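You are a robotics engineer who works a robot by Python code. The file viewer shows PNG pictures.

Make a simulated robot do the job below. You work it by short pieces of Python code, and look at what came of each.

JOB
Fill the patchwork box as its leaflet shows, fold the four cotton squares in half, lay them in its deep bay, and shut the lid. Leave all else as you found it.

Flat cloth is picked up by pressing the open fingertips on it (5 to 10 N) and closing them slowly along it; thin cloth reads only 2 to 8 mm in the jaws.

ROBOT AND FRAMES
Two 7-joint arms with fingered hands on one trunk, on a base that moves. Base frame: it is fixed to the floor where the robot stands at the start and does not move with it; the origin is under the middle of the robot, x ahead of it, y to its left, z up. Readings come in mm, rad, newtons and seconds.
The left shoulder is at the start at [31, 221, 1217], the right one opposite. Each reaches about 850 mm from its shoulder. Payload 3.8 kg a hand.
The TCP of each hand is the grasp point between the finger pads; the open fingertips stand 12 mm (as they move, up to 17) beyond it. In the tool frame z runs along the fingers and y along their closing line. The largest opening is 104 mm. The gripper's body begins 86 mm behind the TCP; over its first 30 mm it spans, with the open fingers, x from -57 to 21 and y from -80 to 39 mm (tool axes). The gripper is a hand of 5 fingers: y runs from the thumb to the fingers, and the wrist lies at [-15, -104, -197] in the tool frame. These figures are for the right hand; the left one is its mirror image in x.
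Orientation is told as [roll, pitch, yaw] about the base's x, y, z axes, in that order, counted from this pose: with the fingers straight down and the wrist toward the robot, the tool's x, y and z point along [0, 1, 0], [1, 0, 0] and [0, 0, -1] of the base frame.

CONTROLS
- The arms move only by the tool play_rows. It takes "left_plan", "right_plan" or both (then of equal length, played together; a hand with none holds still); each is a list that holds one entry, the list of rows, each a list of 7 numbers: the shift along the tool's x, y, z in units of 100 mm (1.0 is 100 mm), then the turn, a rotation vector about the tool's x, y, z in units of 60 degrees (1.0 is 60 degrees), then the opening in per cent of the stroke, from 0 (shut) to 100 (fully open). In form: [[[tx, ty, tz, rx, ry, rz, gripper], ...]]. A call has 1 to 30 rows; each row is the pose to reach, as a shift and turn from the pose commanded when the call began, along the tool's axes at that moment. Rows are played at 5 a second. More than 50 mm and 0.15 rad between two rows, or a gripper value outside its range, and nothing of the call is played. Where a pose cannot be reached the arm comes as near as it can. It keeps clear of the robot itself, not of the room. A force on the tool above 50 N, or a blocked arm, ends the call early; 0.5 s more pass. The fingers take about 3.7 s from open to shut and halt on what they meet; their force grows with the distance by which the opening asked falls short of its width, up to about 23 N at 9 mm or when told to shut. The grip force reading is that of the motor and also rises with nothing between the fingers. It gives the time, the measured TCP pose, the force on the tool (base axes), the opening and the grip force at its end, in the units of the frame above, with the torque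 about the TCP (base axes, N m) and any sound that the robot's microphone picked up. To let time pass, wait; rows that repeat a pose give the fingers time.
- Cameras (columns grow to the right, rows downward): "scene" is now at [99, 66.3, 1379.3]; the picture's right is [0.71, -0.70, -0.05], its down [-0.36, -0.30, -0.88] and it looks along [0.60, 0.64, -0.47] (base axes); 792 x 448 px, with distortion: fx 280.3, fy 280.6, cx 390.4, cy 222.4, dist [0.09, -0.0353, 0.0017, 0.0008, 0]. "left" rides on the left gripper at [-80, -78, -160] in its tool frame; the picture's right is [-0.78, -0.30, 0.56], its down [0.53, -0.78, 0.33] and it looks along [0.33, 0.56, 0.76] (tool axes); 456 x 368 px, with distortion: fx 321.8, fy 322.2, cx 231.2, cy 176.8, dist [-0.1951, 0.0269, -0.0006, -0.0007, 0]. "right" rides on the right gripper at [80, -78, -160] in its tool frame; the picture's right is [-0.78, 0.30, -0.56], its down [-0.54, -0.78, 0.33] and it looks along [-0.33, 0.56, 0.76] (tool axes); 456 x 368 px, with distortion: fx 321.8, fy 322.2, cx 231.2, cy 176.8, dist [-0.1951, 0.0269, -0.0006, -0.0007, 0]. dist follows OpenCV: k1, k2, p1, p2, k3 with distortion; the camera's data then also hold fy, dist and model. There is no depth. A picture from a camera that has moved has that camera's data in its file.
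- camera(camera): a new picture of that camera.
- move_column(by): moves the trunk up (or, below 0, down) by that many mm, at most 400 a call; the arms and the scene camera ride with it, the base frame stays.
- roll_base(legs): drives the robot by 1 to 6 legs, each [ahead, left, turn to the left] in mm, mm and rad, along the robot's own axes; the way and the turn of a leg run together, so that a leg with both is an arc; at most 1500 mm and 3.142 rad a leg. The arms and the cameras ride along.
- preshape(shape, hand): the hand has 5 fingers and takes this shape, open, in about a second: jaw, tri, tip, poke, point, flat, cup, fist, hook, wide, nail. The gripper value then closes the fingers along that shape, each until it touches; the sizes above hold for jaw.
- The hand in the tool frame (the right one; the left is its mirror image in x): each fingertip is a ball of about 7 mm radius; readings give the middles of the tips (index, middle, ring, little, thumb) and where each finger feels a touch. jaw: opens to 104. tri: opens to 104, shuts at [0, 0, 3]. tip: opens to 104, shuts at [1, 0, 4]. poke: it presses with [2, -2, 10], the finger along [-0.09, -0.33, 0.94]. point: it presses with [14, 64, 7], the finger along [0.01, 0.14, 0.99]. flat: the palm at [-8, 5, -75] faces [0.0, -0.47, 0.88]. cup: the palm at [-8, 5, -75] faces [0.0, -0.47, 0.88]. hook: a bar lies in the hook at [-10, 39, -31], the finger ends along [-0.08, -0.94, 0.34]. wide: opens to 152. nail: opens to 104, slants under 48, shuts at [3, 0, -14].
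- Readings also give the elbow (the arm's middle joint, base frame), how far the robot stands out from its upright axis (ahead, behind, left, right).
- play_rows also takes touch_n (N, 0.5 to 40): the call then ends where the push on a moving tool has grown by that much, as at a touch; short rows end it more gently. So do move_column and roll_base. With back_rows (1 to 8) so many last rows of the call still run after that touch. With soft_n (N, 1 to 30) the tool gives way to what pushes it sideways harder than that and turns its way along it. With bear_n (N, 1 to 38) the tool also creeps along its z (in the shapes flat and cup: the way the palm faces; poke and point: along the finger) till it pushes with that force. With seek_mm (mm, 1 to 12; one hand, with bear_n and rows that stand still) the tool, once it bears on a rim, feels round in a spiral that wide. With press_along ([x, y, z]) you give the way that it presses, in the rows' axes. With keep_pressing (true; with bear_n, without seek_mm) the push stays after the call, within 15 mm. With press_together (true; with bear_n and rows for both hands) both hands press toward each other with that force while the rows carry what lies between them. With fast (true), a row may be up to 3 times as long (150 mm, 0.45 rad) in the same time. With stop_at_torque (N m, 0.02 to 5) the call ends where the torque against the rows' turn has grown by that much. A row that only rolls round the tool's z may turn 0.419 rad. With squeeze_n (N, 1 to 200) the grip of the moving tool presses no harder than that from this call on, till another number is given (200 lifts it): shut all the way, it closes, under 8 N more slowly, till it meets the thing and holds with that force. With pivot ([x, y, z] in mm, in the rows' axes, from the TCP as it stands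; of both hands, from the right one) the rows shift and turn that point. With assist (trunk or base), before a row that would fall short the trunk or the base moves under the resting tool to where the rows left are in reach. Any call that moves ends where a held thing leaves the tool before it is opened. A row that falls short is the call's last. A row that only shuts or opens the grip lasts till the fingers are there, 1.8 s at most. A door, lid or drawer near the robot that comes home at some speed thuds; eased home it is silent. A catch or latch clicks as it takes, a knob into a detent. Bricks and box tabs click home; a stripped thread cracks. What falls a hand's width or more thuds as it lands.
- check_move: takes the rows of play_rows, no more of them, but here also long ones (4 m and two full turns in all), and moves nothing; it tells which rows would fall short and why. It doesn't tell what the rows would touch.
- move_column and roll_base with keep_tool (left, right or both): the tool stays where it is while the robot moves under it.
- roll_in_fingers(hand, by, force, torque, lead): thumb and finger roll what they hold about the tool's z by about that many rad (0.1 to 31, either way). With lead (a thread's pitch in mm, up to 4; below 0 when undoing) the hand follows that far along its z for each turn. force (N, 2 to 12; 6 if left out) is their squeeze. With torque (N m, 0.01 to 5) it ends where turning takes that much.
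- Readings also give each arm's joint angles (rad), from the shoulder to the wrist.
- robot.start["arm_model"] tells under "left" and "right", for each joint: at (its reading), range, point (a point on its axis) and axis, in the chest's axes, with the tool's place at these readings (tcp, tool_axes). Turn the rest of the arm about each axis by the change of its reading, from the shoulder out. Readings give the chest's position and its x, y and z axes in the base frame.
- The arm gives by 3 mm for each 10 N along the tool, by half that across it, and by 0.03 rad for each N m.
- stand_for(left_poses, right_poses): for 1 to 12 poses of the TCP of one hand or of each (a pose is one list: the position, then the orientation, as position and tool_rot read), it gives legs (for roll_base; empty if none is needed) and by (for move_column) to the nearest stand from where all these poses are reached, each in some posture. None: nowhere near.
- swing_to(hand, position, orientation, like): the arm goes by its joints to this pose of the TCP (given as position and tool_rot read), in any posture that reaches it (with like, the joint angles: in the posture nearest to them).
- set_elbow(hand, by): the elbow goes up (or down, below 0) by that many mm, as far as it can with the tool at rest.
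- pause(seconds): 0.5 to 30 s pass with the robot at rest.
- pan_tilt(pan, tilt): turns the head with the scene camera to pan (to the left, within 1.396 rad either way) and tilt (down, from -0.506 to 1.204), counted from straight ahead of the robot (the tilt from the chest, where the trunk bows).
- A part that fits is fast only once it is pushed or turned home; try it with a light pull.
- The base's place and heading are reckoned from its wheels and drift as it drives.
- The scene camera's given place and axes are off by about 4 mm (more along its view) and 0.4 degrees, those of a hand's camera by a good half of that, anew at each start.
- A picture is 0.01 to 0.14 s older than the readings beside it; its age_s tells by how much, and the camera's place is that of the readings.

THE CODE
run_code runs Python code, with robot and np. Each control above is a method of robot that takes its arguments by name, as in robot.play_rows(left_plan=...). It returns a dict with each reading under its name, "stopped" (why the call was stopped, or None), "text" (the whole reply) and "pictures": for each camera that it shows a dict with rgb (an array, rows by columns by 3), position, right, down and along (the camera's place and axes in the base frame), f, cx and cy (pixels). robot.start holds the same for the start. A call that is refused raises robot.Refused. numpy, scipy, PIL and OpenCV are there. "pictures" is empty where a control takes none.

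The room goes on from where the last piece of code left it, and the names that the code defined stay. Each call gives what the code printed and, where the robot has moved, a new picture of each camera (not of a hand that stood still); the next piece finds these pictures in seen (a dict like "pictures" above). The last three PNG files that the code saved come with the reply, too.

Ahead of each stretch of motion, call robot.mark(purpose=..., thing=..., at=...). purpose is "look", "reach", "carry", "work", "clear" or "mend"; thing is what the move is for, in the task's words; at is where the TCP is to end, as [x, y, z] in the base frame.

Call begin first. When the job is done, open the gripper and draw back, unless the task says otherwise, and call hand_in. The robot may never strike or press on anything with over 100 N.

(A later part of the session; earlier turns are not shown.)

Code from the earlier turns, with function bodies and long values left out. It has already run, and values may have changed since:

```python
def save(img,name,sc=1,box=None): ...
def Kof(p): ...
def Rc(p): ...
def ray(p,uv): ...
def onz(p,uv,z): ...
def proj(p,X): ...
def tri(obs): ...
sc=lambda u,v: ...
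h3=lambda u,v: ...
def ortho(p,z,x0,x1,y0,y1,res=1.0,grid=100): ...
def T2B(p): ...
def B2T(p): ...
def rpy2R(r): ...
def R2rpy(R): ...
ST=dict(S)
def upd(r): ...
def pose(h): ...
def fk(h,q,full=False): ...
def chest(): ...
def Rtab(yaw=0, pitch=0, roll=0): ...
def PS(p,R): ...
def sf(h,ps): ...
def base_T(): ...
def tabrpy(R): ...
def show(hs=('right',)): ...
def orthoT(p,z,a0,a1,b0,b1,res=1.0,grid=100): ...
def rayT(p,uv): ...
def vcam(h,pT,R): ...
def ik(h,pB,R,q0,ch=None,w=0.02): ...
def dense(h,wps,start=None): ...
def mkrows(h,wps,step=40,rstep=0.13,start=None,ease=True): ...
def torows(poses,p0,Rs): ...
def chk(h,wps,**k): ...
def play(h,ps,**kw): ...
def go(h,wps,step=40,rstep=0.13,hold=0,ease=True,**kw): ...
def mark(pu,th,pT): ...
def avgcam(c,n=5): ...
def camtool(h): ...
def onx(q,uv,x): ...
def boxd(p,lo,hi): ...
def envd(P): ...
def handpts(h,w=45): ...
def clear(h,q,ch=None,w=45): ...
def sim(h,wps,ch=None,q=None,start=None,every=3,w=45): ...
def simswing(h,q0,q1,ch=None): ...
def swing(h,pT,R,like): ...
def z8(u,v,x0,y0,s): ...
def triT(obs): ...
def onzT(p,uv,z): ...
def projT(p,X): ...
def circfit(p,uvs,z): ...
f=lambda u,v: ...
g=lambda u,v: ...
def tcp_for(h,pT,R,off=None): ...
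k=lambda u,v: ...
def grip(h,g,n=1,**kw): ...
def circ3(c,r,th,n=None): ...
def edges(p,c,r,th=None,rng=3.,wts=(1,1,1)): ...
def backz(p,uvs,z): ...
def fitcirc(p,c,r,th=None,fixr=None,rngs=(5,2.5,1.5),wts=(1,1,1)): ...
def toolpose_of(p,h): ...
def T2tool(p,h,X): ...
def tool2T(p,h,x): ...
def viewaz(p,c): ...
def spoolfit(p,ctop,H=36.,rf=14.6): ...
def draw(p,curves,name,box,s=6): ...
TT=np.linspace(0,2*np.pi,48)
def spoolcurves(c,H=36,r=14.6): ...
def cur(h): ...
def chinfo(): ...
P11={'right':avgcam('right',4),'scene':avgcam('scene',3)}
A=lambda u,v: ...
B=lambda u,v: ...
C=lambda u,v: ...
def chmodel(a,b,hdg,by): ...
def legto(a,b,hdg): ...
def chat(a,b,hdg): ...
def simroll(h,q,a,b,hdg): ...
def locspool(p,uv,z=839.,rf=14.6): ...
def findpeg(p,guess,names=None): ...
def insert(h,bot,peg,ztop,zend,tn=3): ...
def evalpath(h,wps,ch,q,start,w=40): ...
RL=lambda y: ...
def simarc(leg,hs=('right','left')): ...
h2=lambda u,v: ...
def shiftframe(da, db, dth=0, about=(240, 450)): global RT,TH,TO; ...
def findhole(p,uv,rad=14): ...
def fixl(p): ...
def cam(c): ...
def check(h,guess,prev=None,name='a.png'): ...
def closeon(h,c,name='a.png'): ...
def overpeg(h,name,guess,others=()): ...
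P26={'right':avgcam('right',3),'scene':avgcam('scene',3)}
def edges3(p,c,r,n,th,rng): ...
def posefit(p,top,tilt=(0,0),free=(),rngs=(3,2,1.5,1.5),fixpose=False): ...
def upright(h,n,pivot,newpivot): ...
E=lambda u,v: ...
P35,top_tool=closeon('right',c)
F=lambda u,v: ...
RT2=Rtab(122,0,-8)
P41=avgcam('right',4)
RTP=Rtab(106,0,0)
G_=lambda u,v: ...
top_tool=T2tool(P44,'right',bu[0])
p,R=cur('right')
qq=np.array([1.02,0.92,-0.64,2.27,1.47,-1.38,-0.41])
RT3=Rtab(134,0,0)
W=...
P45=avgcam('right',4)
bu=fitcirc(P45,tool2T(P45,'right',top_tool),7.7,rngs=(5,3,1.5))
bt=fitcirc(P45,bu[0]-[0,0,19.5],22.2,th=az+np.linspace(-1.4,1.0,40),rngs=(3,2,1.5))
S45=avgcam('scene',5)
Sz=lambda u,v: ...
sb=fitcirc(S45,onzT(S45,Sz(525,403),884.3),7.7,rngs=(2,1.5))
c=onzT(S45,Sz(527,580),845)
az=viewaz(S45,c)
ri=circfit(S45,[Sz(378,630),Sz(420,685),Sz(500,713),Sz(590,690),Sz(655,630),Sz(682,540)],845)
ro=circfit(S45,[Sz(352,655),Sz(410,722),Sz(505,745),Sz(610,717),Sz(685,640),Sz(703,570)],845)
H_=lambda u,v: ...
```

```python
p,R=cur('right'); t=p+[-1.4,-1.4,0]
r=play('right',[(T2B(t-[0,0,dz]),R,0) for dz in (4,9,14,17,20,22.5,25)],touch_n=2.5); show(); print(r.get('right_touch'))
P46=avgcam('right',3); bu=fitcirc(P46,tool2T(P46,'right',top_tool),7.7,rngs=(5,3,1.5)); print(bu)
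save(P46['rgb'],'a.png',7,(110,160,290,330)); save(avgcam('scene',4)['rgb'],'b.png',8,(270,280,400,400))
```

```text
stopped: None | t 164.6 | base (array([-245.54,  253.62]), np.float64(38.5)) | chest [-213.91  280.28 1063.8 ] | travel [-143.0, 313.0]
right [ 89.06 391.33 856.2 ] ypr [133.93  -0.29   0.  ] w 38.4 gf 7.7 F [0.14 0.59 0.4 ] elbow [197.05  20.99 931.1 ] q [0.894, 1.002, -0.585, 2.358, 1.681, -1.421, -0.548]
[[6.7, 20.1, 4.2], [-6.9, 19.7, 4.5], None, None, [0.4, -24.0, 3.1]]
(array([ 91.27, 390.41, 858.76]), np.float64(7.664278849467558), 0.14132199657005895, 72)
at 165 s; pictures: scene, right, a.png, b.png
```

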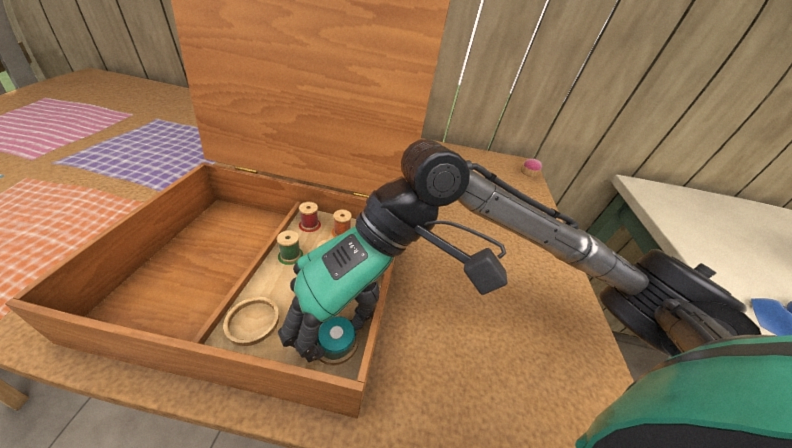

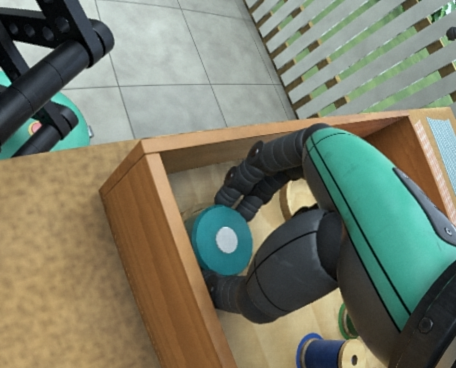

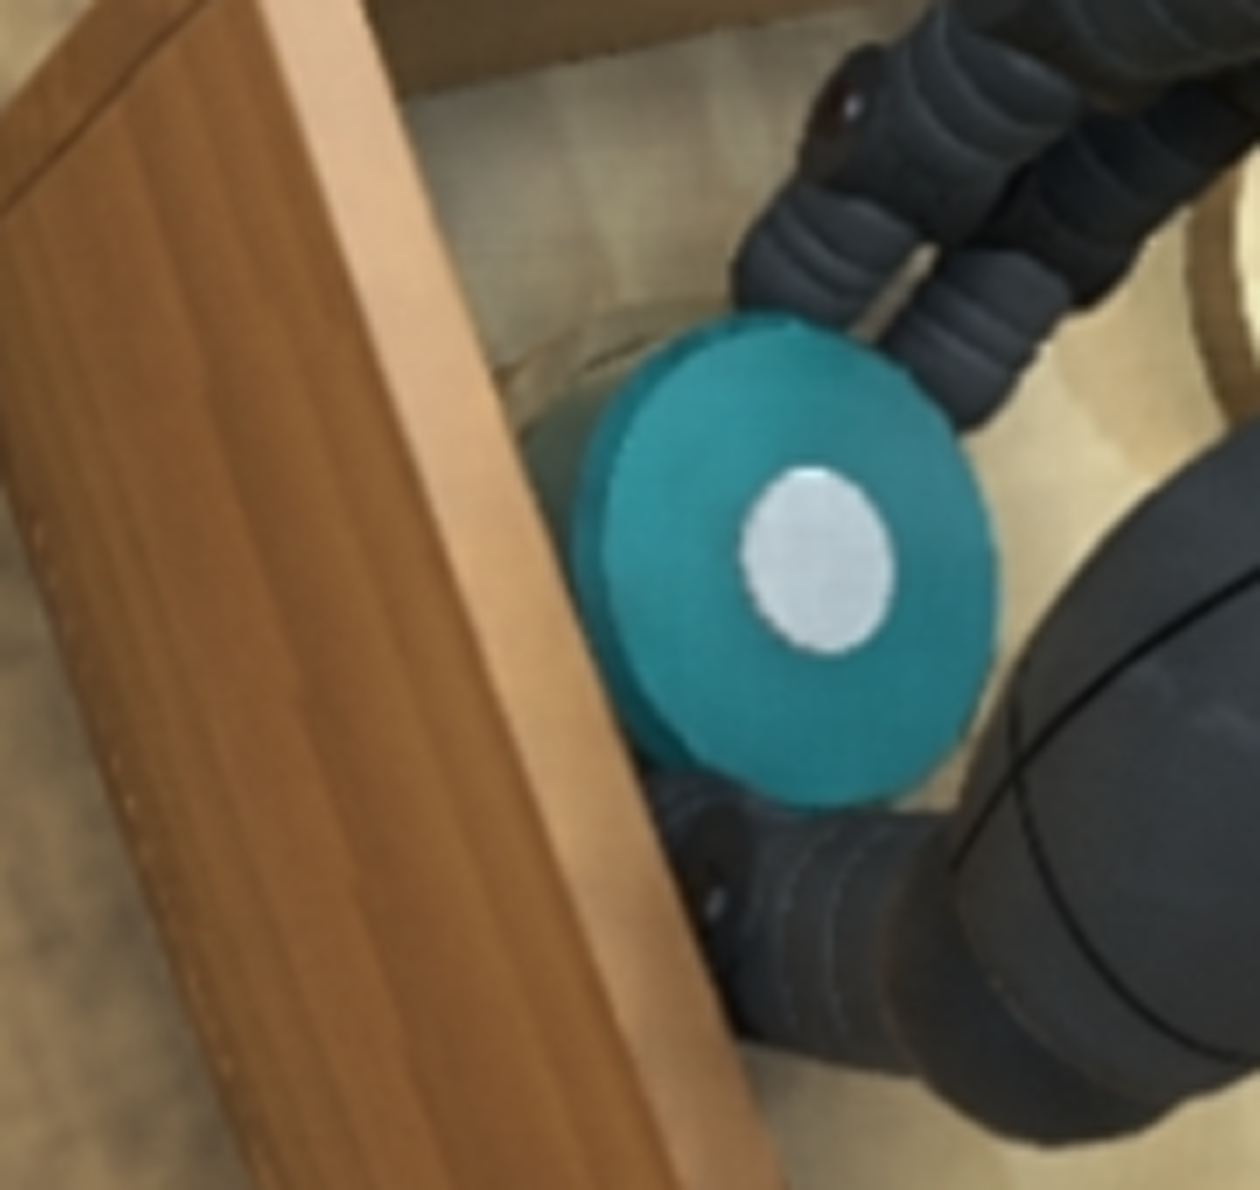

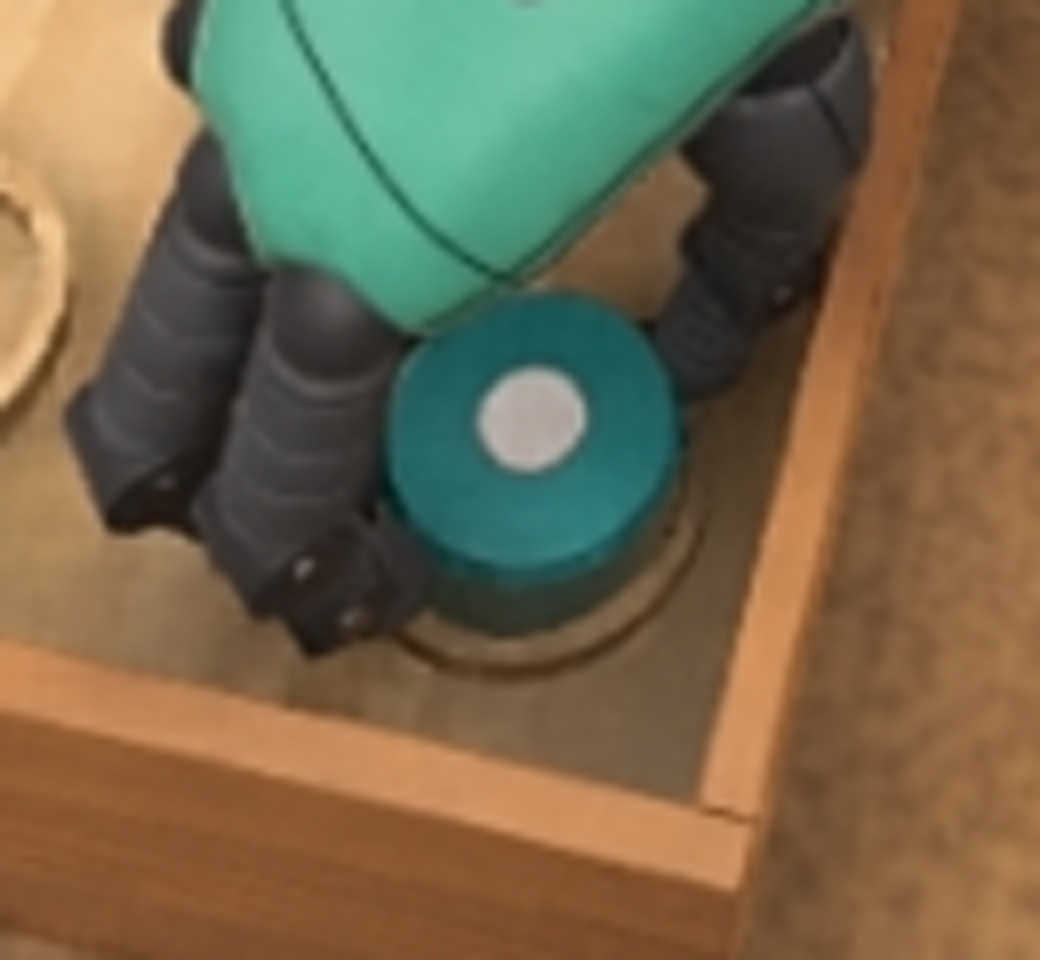

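```python
save(P35['rgb'],'a.png',10,(240,290,330,368))
az=viewaz(P35,[700,38]); 
print([onzT(P35,uv,800.5) for uv in ((258,338),(264,317),(266,358))])
print(onzT(P11['right'],(295,335),828), onzT(P26['scene'],(496,153),835))
save(P11['right']['rgb'],'b.png',10,(255,300,335,368))
```

```text
[array([697.64,  43.57, 800.5 ]), array([713.28,  52.55, 800.5 ]), array([697.11,  21.13, 800.5 ])]
[686.05  28.11 828.  ] [697.74  39.27 835.  ]
at 165 s; pictures: a.png, b.png
```

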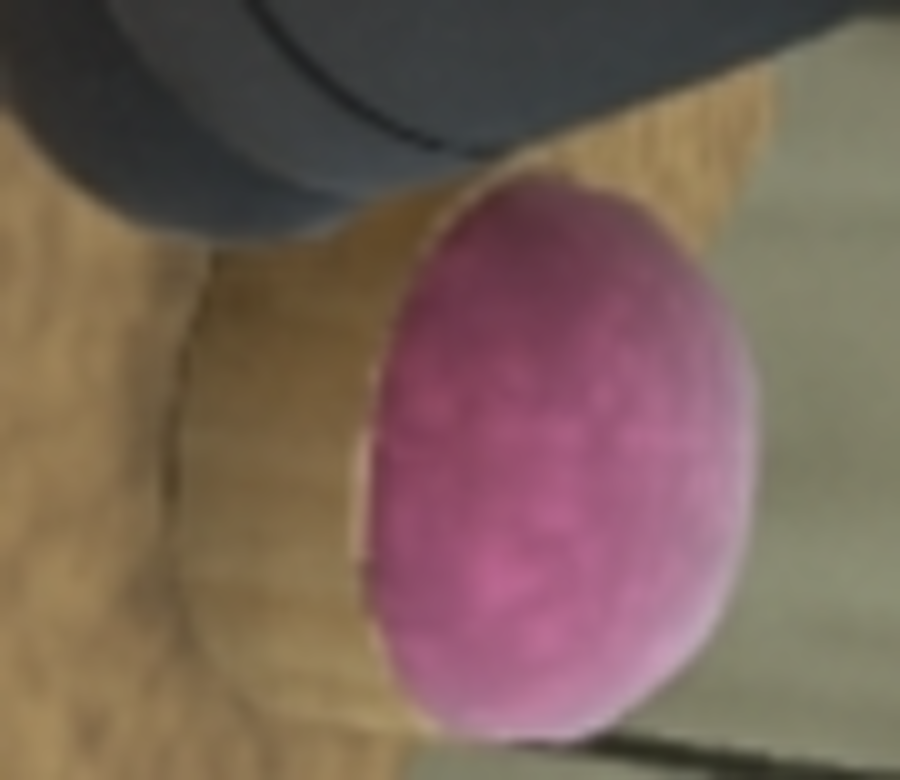

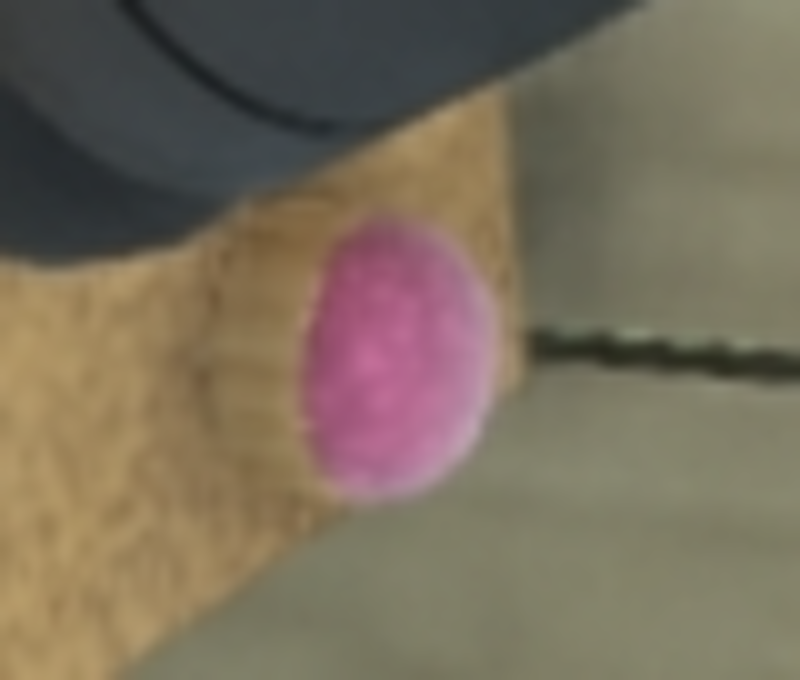

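```python
RPC=Rtab(15,0,-11); PC=np.array([712,28,800.5])
for st_ in [(-190,303,42),(-185,308,42),(-185,308,47),(-195,297,47)]:
    ch=chat(*st_)
    print(st_,round(np.hypot(st_[0]-50,st_[1]-42)),[('e%.0f q4 %.2f'%(lambda t:(t[1],t[0][3]))(ik('right',T2B(PC+[0,0,19]),Rtab(*o),[1.4,1.1,-.72,.9,.98,-.98,-.3],ch))) for o in ((5,0,-5),(15,0,-11),(20,0,-15))])
p,R=cur('right')
W=[(p+[0,0,35],R,46),([125,365,930],Rtab(132,0,0),50),([270,235,935],Rtab(108,0,-3),60),([440,80,915],Rtab(55,0,-8),66),([590,-60,895],Rtab(10,0,-11),66)]
q=sim('right',W,w=50,every=3); FAR2=(-188,305,44); ch,st=simroll('right',q,*FAR2)
sim('right',[(PC+[-5,0,55],RPC),(PC+[0,0,19],RPC)],ch=ch,q=q,start=st,w=66)
```

```text
(-190, 303, 42) 355 ['e0 q4 0.47', 'e0 q4 0.53', 'e0 q4 0.61']
(-185, 308, 42) 355 ['e0 q4 0.54', 'e0 q4 0.59', 'e0 q4 0.66']
(-185, 308, 47) 355 ['e0 q4 0.59', 'e0 q4 0.64', 'e0 q4 0.70']
(-195, 297, 47) 354 ['e0 q4 0.48', 'e0 q4 0.54', 'e0 q4 0.61']
0 [ 89. 391. 878.] e0 el [202.  29. 935.] ((63, 'table'), (-2, 'box', 3)) [0.95, 0.98, -0.57, 2.36, 1.72, -1.46, -0.51]
3 [157. 339. 932.] e0 el [189. -31. 986.] ((114, 'lid'), (32, 'box', 0)) [0.88, 1.24, -0.28, 2.28, 1.97, -1.49, -0.6]
6 [243. 260. 935.] e0 el [143. -73. 960.] ((103, 'table'), (63, 'box', 4)) [0.21, 1.2, 0.5, 2.16, 1.92, -1.64, -0.71]
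9 [320. 189. 932.] e0 el [122. -75. 930.] ((78, 'table'), (102, 'lid', 6)) [0.1, 1.07, 0.75, 2.01, 1.7, -1.74, -0.69]
12 [388. 127. 923.] e0 el [111. -78. 922.] ((73, 'table'), (111, 'table', 0)) [0.06, 1.03, 0.86, 1.89, 1.47, -1.69, -0.61]
15 [458.  64. 913.] e0 el [114. -81. 930.] ((82, 'table'), (101, 'table', 0)) [0.05, 1.06, 0.87, 1.71, 1.25, -1.56, -0.49]
18 [530.  -4. 903.] e0 el [134. -83. 965.] ((112, 'table'), (91, 'table', 0)) [0.09, 1.2, 0.74, 1.44, 1.09, -1.38, -0.29]
21 [590. -60. 895.] e0 el [ 158.  -80. 1045.] ((186, 'table'), (94, 'table', 0)) [0.24, 1.52, 0.23, 1.08, 1.26, -1.08, -0.05]
0.25 [611.4  -27.61 895.  ] [ 11.33  -0.01 -11.  ] ((179, 'table'), (84, 'table', 0))
0.5 [632.6    5.54 895.  ] [ 12.71  -0.01 -11.  ] ((175, 'table'), (83, 'table', 0))
0.75 [653.31  38.84 895.  ] [ 14.08  -0.01 -11.  ] ((173, 'table'), (83, 'table', 0))
1 [673.53  72.3  895.  ] [ 15.46  -0.01 -11.  ] ((162, 'wall'), (75, 'wall', 6))
0 [684.  57. 889.] e0 el [ 249.   19. 1085.] ((152, 'wall'), (58, 'wall', 4)) [0.05, 1.69, 0.11, 0.97, 1.59, -0.9, -0.1]
3 [712.  28. 820.] e0 el [ 284.   72. 1073.] ((124, 'wall'), (7, 'table', 0)) [-0.85, 1.86, 0.47, 0.58, 2.3, -0.68, -0.45]
at 165 s; pictures: none, as the robot has not moved
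```

```python
W=[(p+[0,0,35],R,46),([125,365,930],Rtab(132,0,0),50),([270,235,935],Rtab(108,0,-3),60),([440,75,918],Rtab(55,0,-8),66),([595,-82,895],Rtab(10,0,-11),66)]
mark('clear','tape measure',[125,365,930]); grip('right',46)
mark('reach','pincushion',[712,28,820]); go('right',W); show()
save(avgcam('scene',3)['rgb'],'b.png',6,(220,190,420,400))
r=upd(robot.roll_base(legs=[legto(*FAR2)])); show()
P47=avgcam('right',4); save(P47['rgb'],'a.png',6,(100,150,290,320))
```

```text
stopped: None | t 171.1 | base (array([-245.54,  253.62]), np.float64(38.5)) | chest [-213.99  280.1  1063.9 ] | travel [-143.0, 313.0]
right [596.1  -81.04 898.2 ] ypr [ 10.29  -0.29 -11.12] w 68.6 gf 0.1 F [-0.16  0.39  0.3 ] elbow [ 164.94  -46.96 1152.1 ] q [-0.003, 1.986, -0.342, 0.981, 2.217, -0.665, -0.237]
stopped: None | t 172.4 | base (array([-196.49,  303.41]), np.float64(44.0)) | chest [-164.01  331.56 1064.1 ] | travel [-143.0, 313.0]
right [677.91  51.54 899.3 ] ypr [ 15.79  -0.29 -11.12] w 68.6 gf 0.2 F [-0.03  0.45  0.7 ] elbow [ 247.3    44.42 1151.9 ] q [-0.009, 1.986, -0.339, 0.979, 2.217, -0.667, -0.237]
at 172 s; pictures: scene, right, left, b.png, a.png
```

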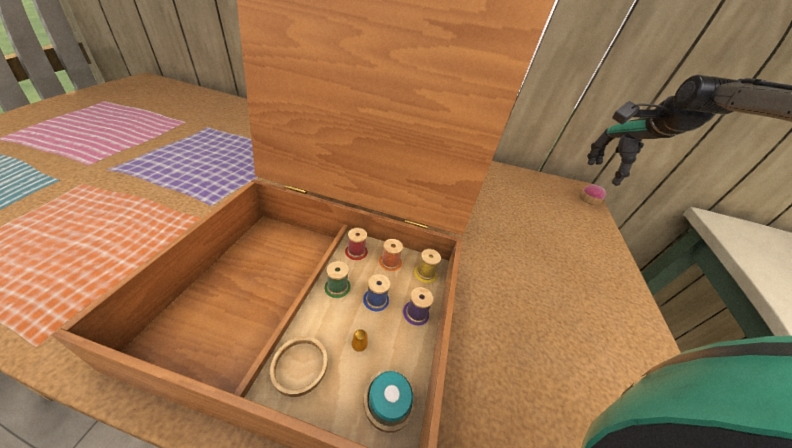

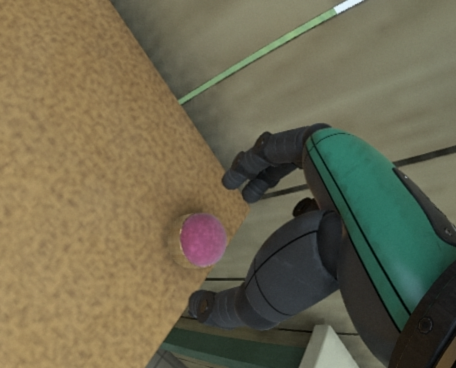

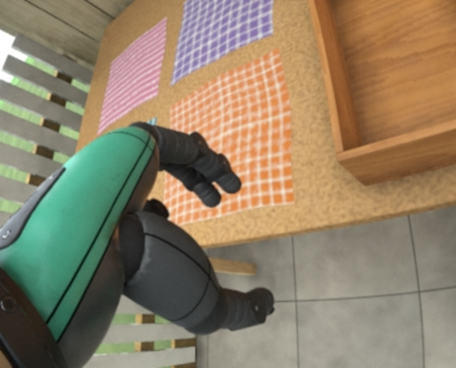

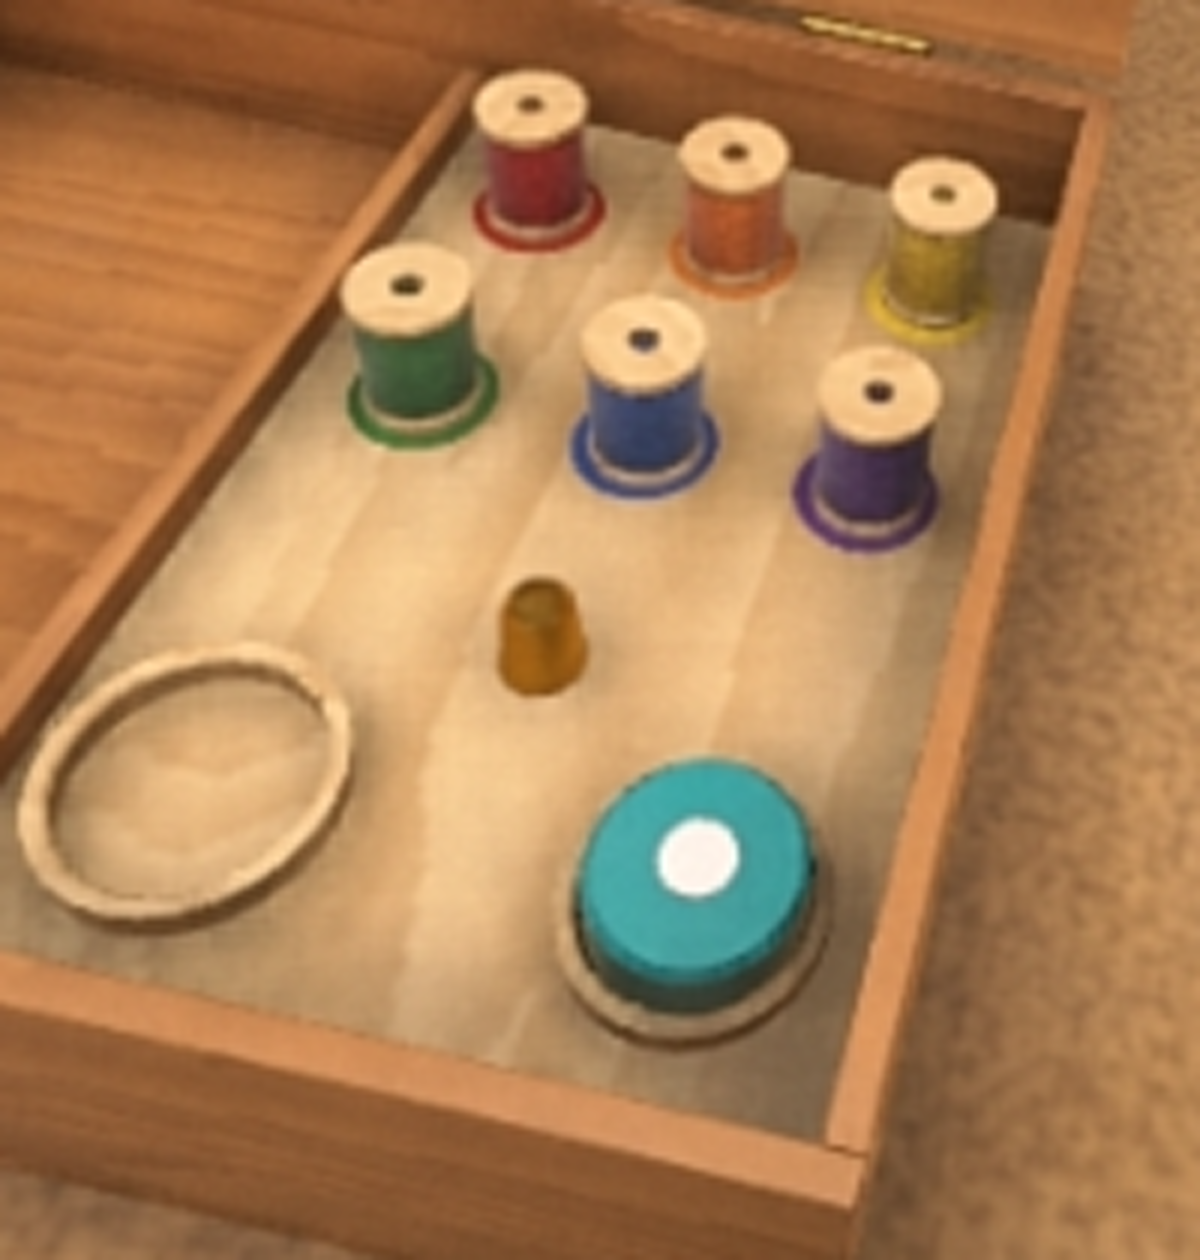

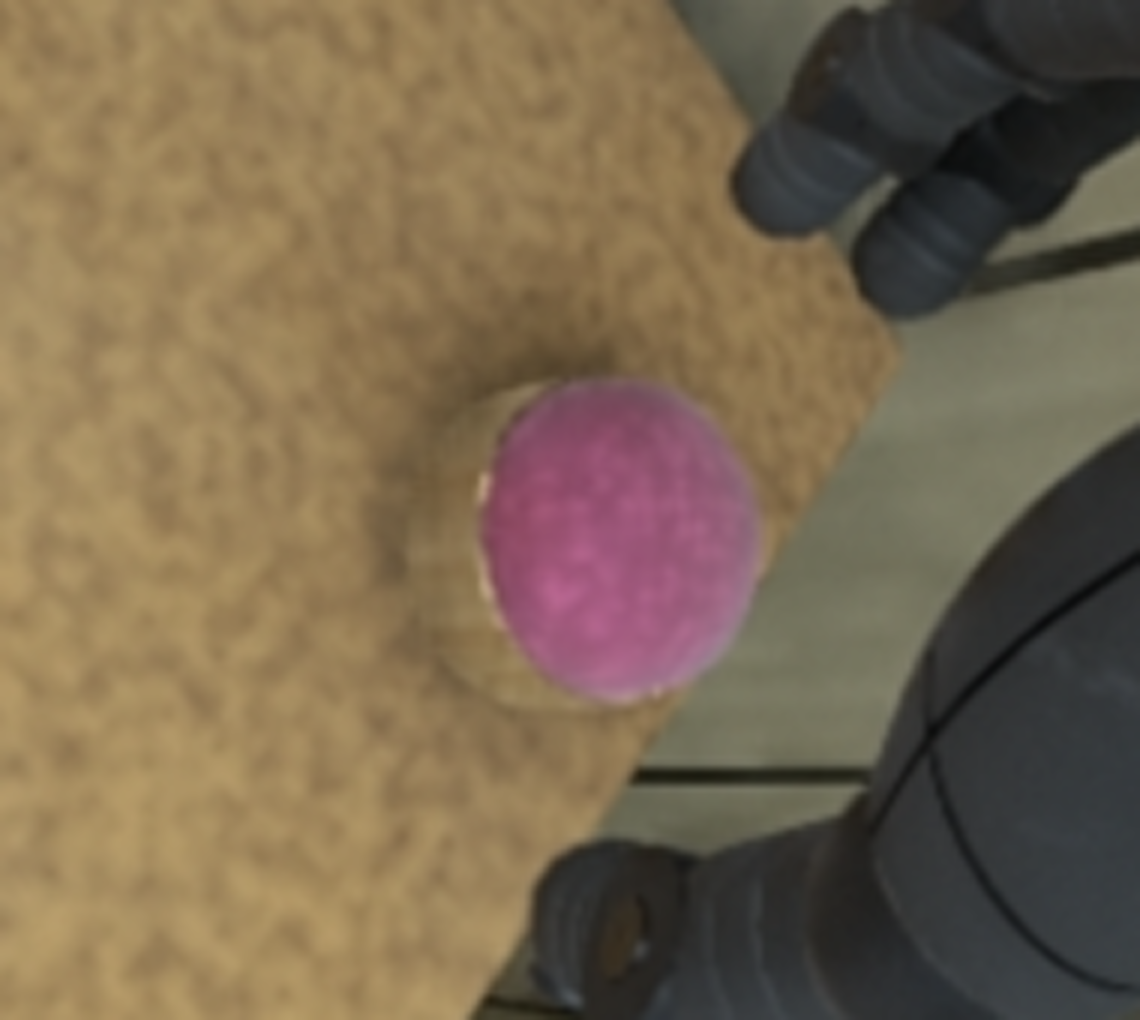

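```python
b0=circfit(P47,[G_(408,540),G_(425,455),G_(470,400),G_(435,645),G_(500,703)],800.5); print('foot',b0)
az=viewaz(P47,b0[0])
for z in (815,818,821):
    print(z,fitcirc(P47,[b0[0][0],b0[0][1],z],23,th=az+np.linspace(-1.45,1.45,40),rngs=(6,4,2,1.5)))
print('corner',onzT(P47,G_(903,348),800.5))
```

```text
foot (array([718.04,  21.  ]), np.float64(25.891802390029525))
815 (array([719.21,  20.05, 815.  ]), np.float64(24.14810224172165), 0.28695348105659235, 38)
818 (array([718.79,  21.32, 818.  ]), np.float64(25.28086585024189), 0.24771941229959893, 35)
821 (array([715.31,  23.14, 821.  ]), np.float64(23.503870103302916), 0.3277178654583732, 38)
corner [804.98 -13.18 800.5 ]
at 172 s; pictures: none, as the robot has not moved
```

```python
PC=np.array([717,22,800.5])
for o in ((15,0,-11),(18,0,-15),(18,-3,-15)):
    R_=Rtab(*o); g0=tcp_for('right',PC+[0,0,15],R_,np.array([0.3,-1.5,3.6]))
    W=[(g0+[-6,4,40],R_,66),(g0,R_,66)]; print(o); sim('right',W,w=66); chk('right',W)
```

```text
(15, 0, -11)
0 [691.  42. 890.] e0 el [ 258.   50. 1133.] ((145, 'wall'), (51, 'wall', 4)) [-0.18, 1.94, -0.17, 0.85, 2.24, -0.7, -0.31]
3 [718.  23. 819.] e0 el [ 295.  105. 1052.] ((118, 'wall'), (7, 'table', 0)) [-1.12, 2.0, 0.34, 0.31, 2.83, -0.74, -0.66]
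4 every row is in reach
right fingertips at the last pose, as now bent (base frame): [[1071.0, 351.0, 812.0], [1082.0, 337.0, 816.0], [1047.0, 304.0, 877.0], [1052.0, 295.0, 885.0], [1011.0, 293.0, 815.0]]
(18, 0, -15)
0 [691.  42. 890.] e0 el [ 257.   50. 1135.] ((146, 'wall'), (52, 'wall', 4)) [-0.16, 1.95, -0.19, 0.87, 2.23, -0.68, -0.31]
3 [718.  23. 819.] e0 el [ 289.   90. 1070.] ((121, 'wall'), (6, 'table', 0)) [-0.95, 1.95, 0.35, 0.48, 2.56, -0.65, -0.62]
4 every row is in reach
right fingertips at the last pose, as now bent (base frame): [[1070.0, 352.0, 811.0], [1081.0, 339.0, 816.0], [1045.0, 307.0, 877.0], [1050.0, 299.0, 886.0], [1013.0, 291.0, 815.0]]
(18, -3, -15)
0 [691.  42. 890.] e0 el [ 254.   47. 1137.] ((149, 'wall'), (52, 'wall', 4)) [-0.13, 1.94, -0.22, 0.89, 2.22, -0.66, -0.3]
3 [718.  23. 819.] e0 el [ 280.   71. 1080.] ((125, 'table'), (7, 'table', 2)) [-0.78, 1.89, 0.26, 0.62, 2.45, -0.55, -0.55]
4 every row is in reach
right fingertips at the last pose, as now bent (base frame): [[1070.0, 352.0, 814.0], [1081.0, 339.0, 818.0], [1043.0, 305.0, 877.0], [1047.0, 297.0, 886.0], [1013.0, 291.0, 813.0]]
at 172 s; pictures: scene
```

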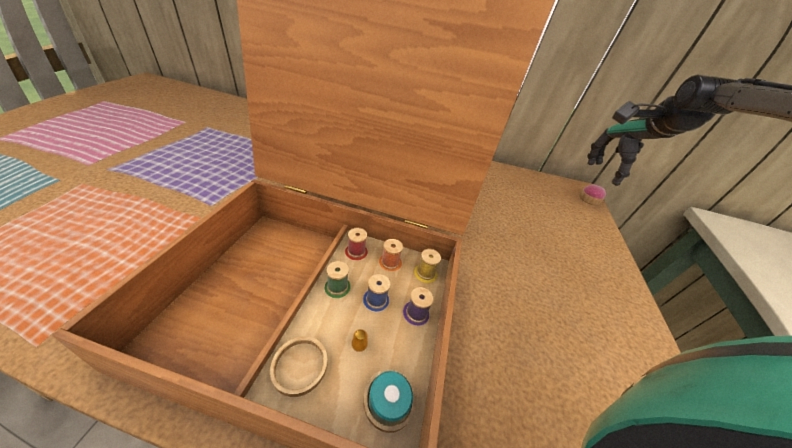

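```python
RPC=Rtab(16,-2,-13); OFFP=np.array([0.5,-1.8,3.6]); g0=tcp_for('right',PC+[0,0,15],RPC,OFFP)
mark('reach','pincushion',g0); go('right',[(g0+[-6,4,40],RPC,66),(g0,RPC,66)],step=22); show()
P48=avgcam('right',4); az=viewaz(P48,PC); print(ST['right_fingertips'])
draw(P48,[circ3(PC,24.3,TT),circ3(PC+[0,0,18],24.3,TT)],'a.png',(140,160,300,330),7)
```

```text
stopped: None | t 174.0 | base (array([-196.36,  303.46]), np.float64(44.0)) | chest [-162.54  332.46 1063.7 ] | travel [-143.0, 313.0]
right [719.45  22.71 817.6 ] ypr [ 15.9   -1.83 -13.01] w 68.6 gf 0.1 F [0.25 0.33 0.4 ] elbow [ 287.79   83.51 1070.9 ] q [-0.911, 1.922, 0.342, 0.517, 2.545, -0.618, -0.572]
[[9.1, 40.7, 4.6], [-9.4, 40.8, 3.5], [-24.6, -7.4, -54.9], [-36.7, -9.4, -61.4], [0.1, -41.7, 2.6]]
at 174 s; pictures: scene, right, a.png
```

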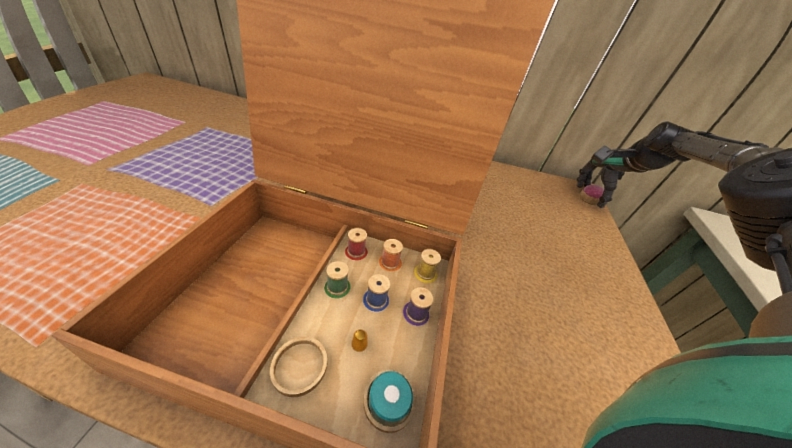

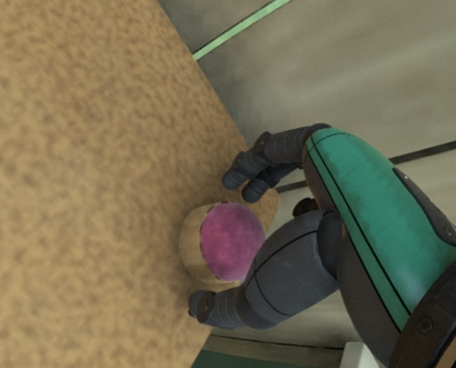

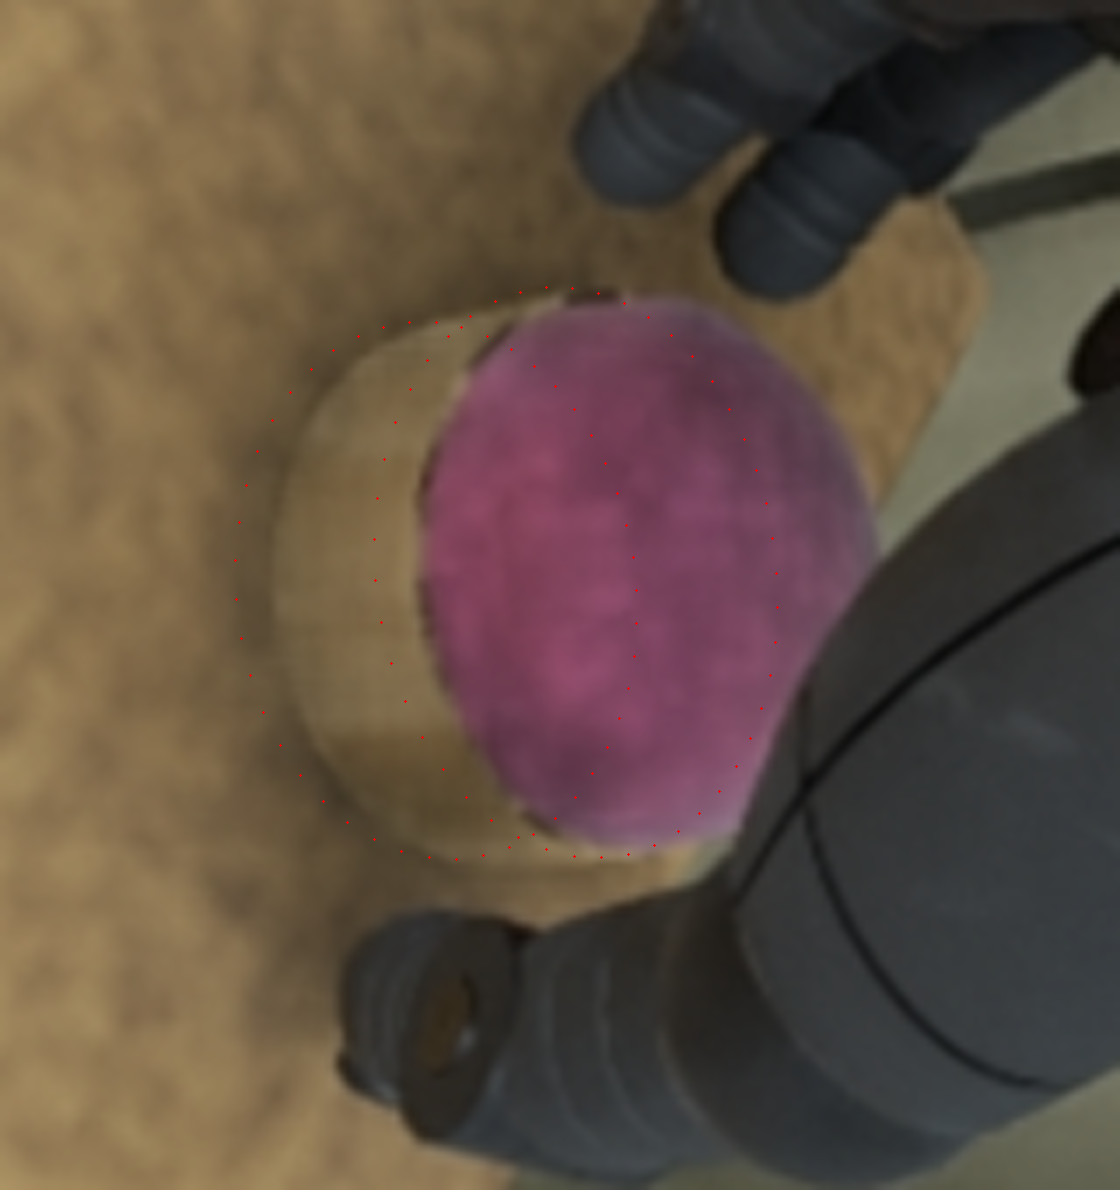

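```python
K_=lambda u,v:z8(u,v,140,160,7)
foot=[K_(273,580),K_(285,480),K_(320,400),K_(375,348),K_(440,320),K_(285,675),K_(325,765),K_(385,830),K_(460,862)]
rim=[K_(425,560),K_(435,470),K_(475,375),K_(520,325),K_(440,680),K_(485,775),K_(545,832)]
for z in (799,801,803): 
    cf=circfit(P48,foot,z); print(z,cf,T2tool(P48,'right',[cf[0][0],cf[0][1],z+15]),[ (dz,circfit(P48,rim,z+dz)) for dz in (16,18,20)])
print(circfit(P47,[G_(408,540),G_(425,455),G_(470,400),G_(435,645),G_(500,703)],803))
print(triT([(P47,G_(408,540)),(P48,K_(273,580))]))
```

```text
799 (array([721.18,  17.67]), np.float64(25.306083537256587)) [-3.82  0.02  4.9 ] [(16, (array([723.  ,  15.06]), np.float64(25.263888856328403))), (18, (array([721.36,  16.44]), np.float64(24.89959341498705))), (20, (array([719.72,  17.81]), np.float64(24.535297973674414)))]
801 (array([719.73,  18.87]), np.float64(24.978920207748107)) [-2.76 -0.98  2.57] [(16, (array([721.36,  16.44]), np.float64(24.89959341498705))), (18, (array([719.72,  17.81]), np.float64(24.535297973674414))), (20, (array([718.08,  19.19]), np.float64(24.171002532330196)))]
803 (array([718.28,  20.07]), np.float64(24.651756878239237)) [-1.71 -1.99  0.24] [(16, (array([719.72,  17.81]), np.float64(24.535297973674414))), (18, (array([718.08,  19.19]), np.float64(24.171002532330196))), (20, (array([716.43,  20.56]), np.float64(23.806707090995708)))]
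(array([716.52,  22.2 ]), np.float64(25.622544877665437))
(array([681.65,  53.45, 835.32]), [0.1, 0.1])
at 174 s; pictures: none, as the robot has not moved
```

```python
PC=np.array([719.2,19.2,801]); g0=tcp_for('right',PC+[0,0,14.3],RPC,OFFP); print(g0)
go('right',[(g0,RPC,62)],step=6)
r=grip('right',0,squeeze_n=8); show(); print(r['right_fingertips'],r.get('right_touch'))
P49=avgcam('right',4)
rm=fitcirc(P49,PC+[0,0,19],24.3,th=viewaz(P49,PC)+np.linspace(-1.3,1.0,40),rngs=(4,2,1.5)); print(rm)
draw(P49,[circ3(PC+[0,0,1],24.6,TT),circ3(rm[0],rm[1],TT)],'a.png',(140,160,300,330),7)
```

```text
[720.72  19.97 818.98]
stopped: None | t 176.4 | base (array([-196.36,  303.46]), np.float64(44.0)) | chest [-162.54  332.46 1063.7 ] | travel [-143.0, 313.0]
right [720.49  21.08 819.8 ] ypr [ 15.9   -1.83 -13.01] w 41.9 gf 8.0 F [-0.09  0.04  0.5 ] elbow [ 288.2    84.74 1069.9 ] q [-0.932, 1.925, 0.358, 0.496, 2.56, -0.628, -0.586]
[[8.5, 27.1, 3.9], [-9.6, 27.1, 4.3], [-24.4, -6.9, -59.6], [-36.5, -8.2, -65.9], [-0.4, -30.0, 3.3]] [[9.5, 21.9, 3.7], [-6.4, 22.9, 3.1], None, None, [0.6, -24.6, 4.7]]
(array([721.18,  20.4 , 820.  ]), np.float64(24.71075447302014), 0.16343285310031952, 32)
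at 176 s; pictures: scene, right, a.png
```

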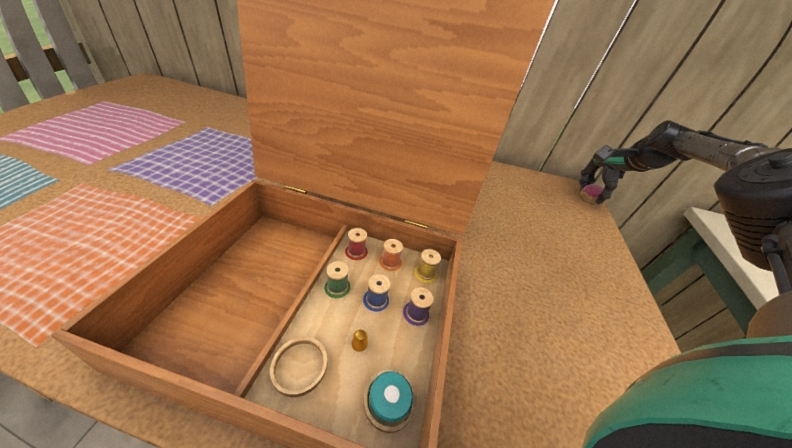

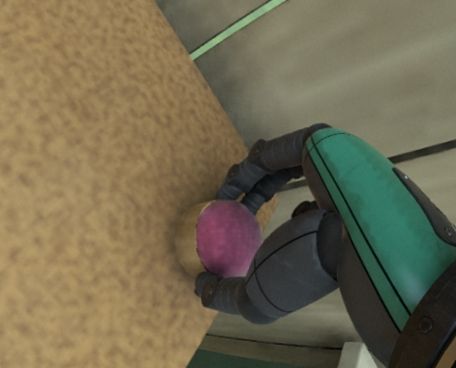

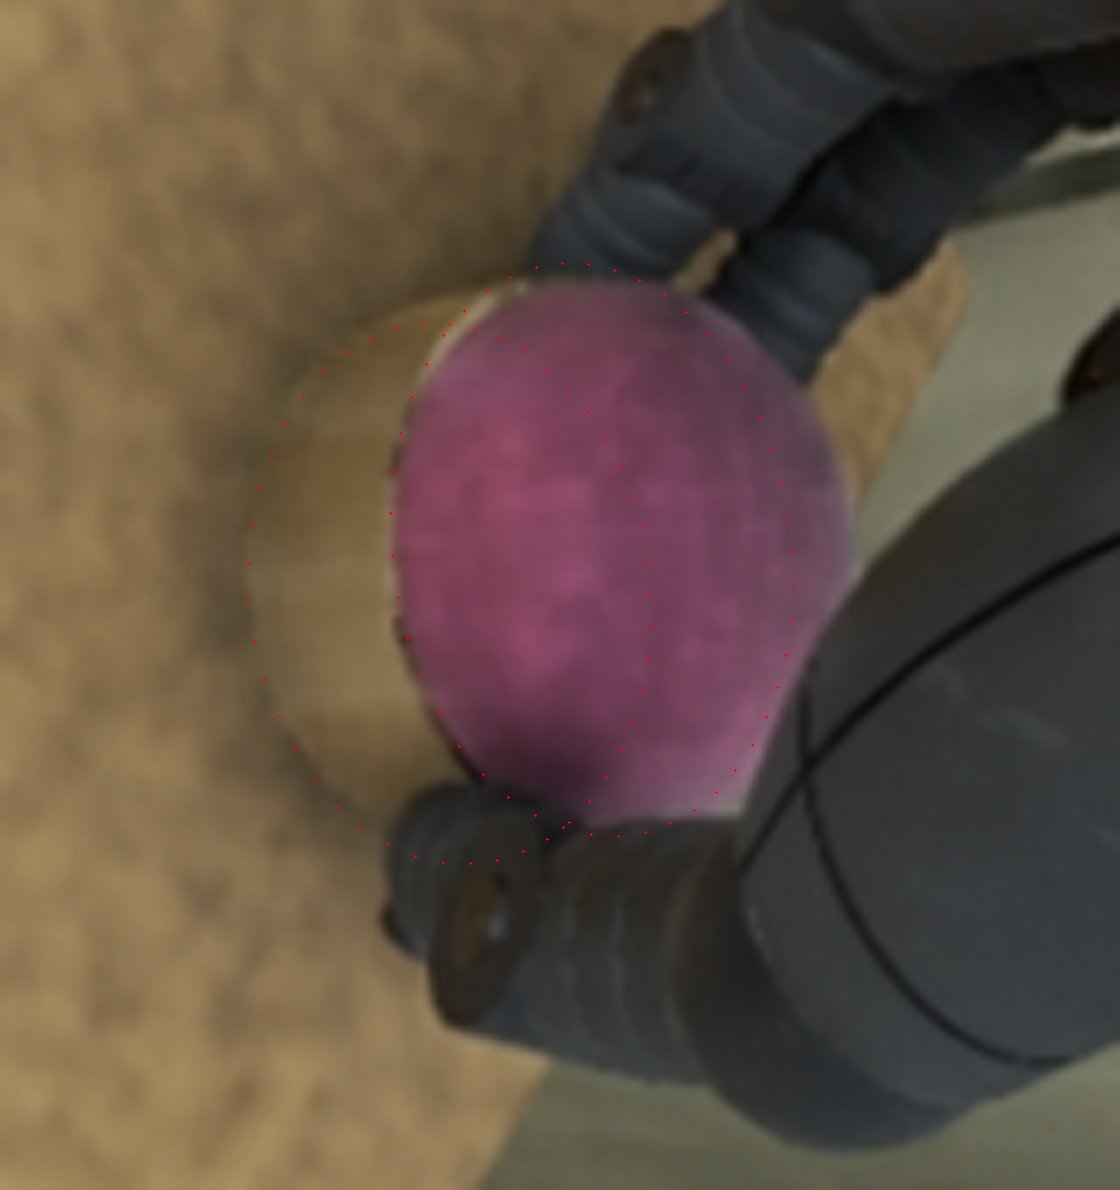

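```python
foot_tool=T2tool(P49,'right',[720.6,20.2,801.0]); print(foot_tool)
p,R=cur('right'); BACK=(-290,290,34); RL3=Rtab(111,-2,-13)
W1=[(p+[-5,2,35],R),([620,110,925],Rtab(38,-2,-13))]
q=sim('right',W1,w=45); ch,st=simroll('right',q,*BACK)
W2=[([330,180,935],Rtab(90,-2,-13)),([225,320,938],Rtab(115,-2,-13)),([125,455,925],RL3),([91,495,885],RL3)]
q=sim('right',W2+[([91,495,857],RL3)],ch=ch,q=q,start=st,w=45,every=3)
```

```text
[ 3.51 -0.97 18.32]
0 [718.  22. 841.] e0 el [ 284.   77. 1084.] ((123, 'wall'), (29, 'table', 0)) [-0.77, 1.91, 0.27, 0.56, 2.46, -0.65, -0.53]
3 [659.  72. 916.] e0 el [ 223.    5. 1135.] ((171, 'box'), (95, 'wall', 6)) [0.45, 1.89, -0.5, 1.12, 2.07, -0.74, -0.48]
5 [620. 110. 925.] e0 el [ 196.   -7. 1162.] ((171, 'box'), (113, 'table', 0)) [0.62, 2.01, -0.69, 1.38, 2.12, -0.68, -0.48]
0.25 [587.25  70.7  924.98] [ 35.46  -2.   -13.  ] ((183, 'box'), (113, 'table', 0))
0.5 [553.07  32.35 924.98] [ 32.96  -2.   -13.  ] ((199, 'box'), (113, 'table', 0))
0.75 [517.37  -5.49 924.98] [ 30.46  -2.   -13.  ] ((210, 'table'), (113, 'table', 0))
1 [480.17 -42.77 924.98] [ 27.96  -2.   -13.  ] ((219, 'table'), (115, 'table', 0))
0 [472. -30. 926.] e0 el [  37.  -88. 1162.] ((219, 'table'), (114, 'table', 0)) [0.67, 2.02, -0.72, 1.42, 2.14, -0.69, -0.54]
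3 [425.  44. 930.] e0 el [  15. -101. 1155.] ((219, 'table'), (118, 'table', 0)) [0.89, 2.03, -0.81, 1.62, 2.25, -0.78, -0.85]
6 [370. 123. 933.] e0 el [  11. -107. 1144.] ((219, 'table'), (121, 'table', 0)) [1.0, 2.01, -0.81, 1.79, 2.32, -0.9, -1.07]
9 [308. 210. 936.] e0 el [  28. -105. 1128.] ((185, 'lid'), (89, 'lid', 6)) [1.02, 1.92, -0.72, 1.96, 2.32, -1.0, -1.15]
12 [238. 302. 938.] e0 el [  75.  -86. 1083.] ((125, 'lid'), (43, 'box', 0)) [0.95, 1.68, -0.5, 2.11, 2.16, -1.11, -1.01]
15 [170. 396. 934.] e0 el [138. -16. 994.] ((123, 'table'), (35, 'box', 2)) [1.07, 1.22, -0.51, 2.26, 1.72, -1.28, -0.52]
18 [101. 483. 907.] e0 el [170.  80. 953.] ((81, 'table'), (34, 'box', 3)) [1.22, 0.86, -0.78, 2.31, 1.33, -1.34, -0.16]
20 [ 91. 495. 857.] e0 el [161.  78. 932.] ((60, 'table'), (6, 'box', 5)) [1.12, 0.85, -0.87, 2.32, 1.18, -1.26, -0.16]
at 176 s; pictures: none, as the robot has not moved
```

```python
W1=[(p+[-5,2,35],R),([610,230,925],Rtab(55,-2,-13))]
q=sim('right',W1,w=45,every=9)
mark('carry','pincushion',[91,495,857]); go('right',W1)
r=upd(robot.roll_base(legs=[legto(*BACK)])); show()
W2=[([330,200,935],Rtab(92,-2,-13)),([225,320,938],Rtab(115,-2,-13)),([125,455,925],RL3),([93,496,888],RL3)]
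sim('right',W2,w=45,every=9)
go('right',W2); show()
P50=avgcam('right',4); ft=tool2T(P50,'right',foot_tool); print(ft)
draw(P50,[circ3(ft+[0,0,1],24.6,TT),circ3(ft+[0,0,19],24.5,TT),circ3([91,495,845],25.6,TT),circ3([91,495,845],29.8,TT)],'a.png',(100,160,290,330),7)
S50=avgcam('scene',5); c=projT(S50,[91,495,860])[0].astype(int); box=(c[0]-65,c[1]-65,c[0]+65,c[1]+55); print(box); save(S50['rgb'],'b.png',8,box)
```

```text
0 [718.  22. 841.] e0 el [ 284.   77. 1084.] ((123, 'wall'), (29, 'table', 0)) [-0.76, 1.91, 0.27, 0.56, 2.46, -0.65, -0.53]
8 [610. 230. 925.] e0 el [ 227.   11. 1136.] ((171, 'box'), (113, 'table', 0)) [0.39, 1.88, -0.28, 1.42, 2.02, -0.78, -0.55]
stopped: None | t 180.4 | base (array([-287.85,  287.55]), np.float64(34.4)) | chest [-250.8   312.89 1065.  ] | travel [-144.0, 312.0]
right [491.63  79.   923.5 ] ypr [ 45.41  -2.01 -13.12] w 41.6 gf 8.1 F [0.3 0.2 0.2] elbow [  75.86  -67.7  1149.1 ] q [0.36, 1.92, -0.307, 1.428, 2.096, -0.737, -0.583]
0 [478.  86. 925.] e0 el [  69.  -74. 1148.] ((220, 'table'), (113, 'table', 0)) [0.46, 1.92, -0.39, 1.48, 2.12, -0.75, -0.65]
9 [255. 282. 938.] e0 el [  58.  -91. 1120.] ((134, 'lid'), (53, 'box', 1)) [0.83, 1.82, -0.46, 2.09, 2.28, -1.02, -1.1]
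17 [ 93. 496. 888.] e0 el [164.  95. 929.] ((57, 'table'), (17, 'box', 3)) [1.13, 0.79, -0.77, 2.31, 1.22, -1.37, -0.16]
stopped: None | t 184.7 | base (array([-287.72,  287.6 ]), np.float64(34.4)) | chest [-251.77  312.65 1065.3 ] | travel [-144.0, 312.0]
right [ 92.2  496.24 889.  ] ypr [110.9   -2.06 -13.01] w 41.6 gf 8.4 F [ 0.16  0.37 -0.2 ] elbow [163.88  93.85 931.  ] q [1.131, 0.792, -0.777, 2.314, 1.223, -1.363, -0.154]
[ 93.52 496.72 870.37]
(np.int64(207), np.int64(234), np.int64(337), np.int64(354))
at 185 s; pictures: scene, right, left, a.png, b.png
```

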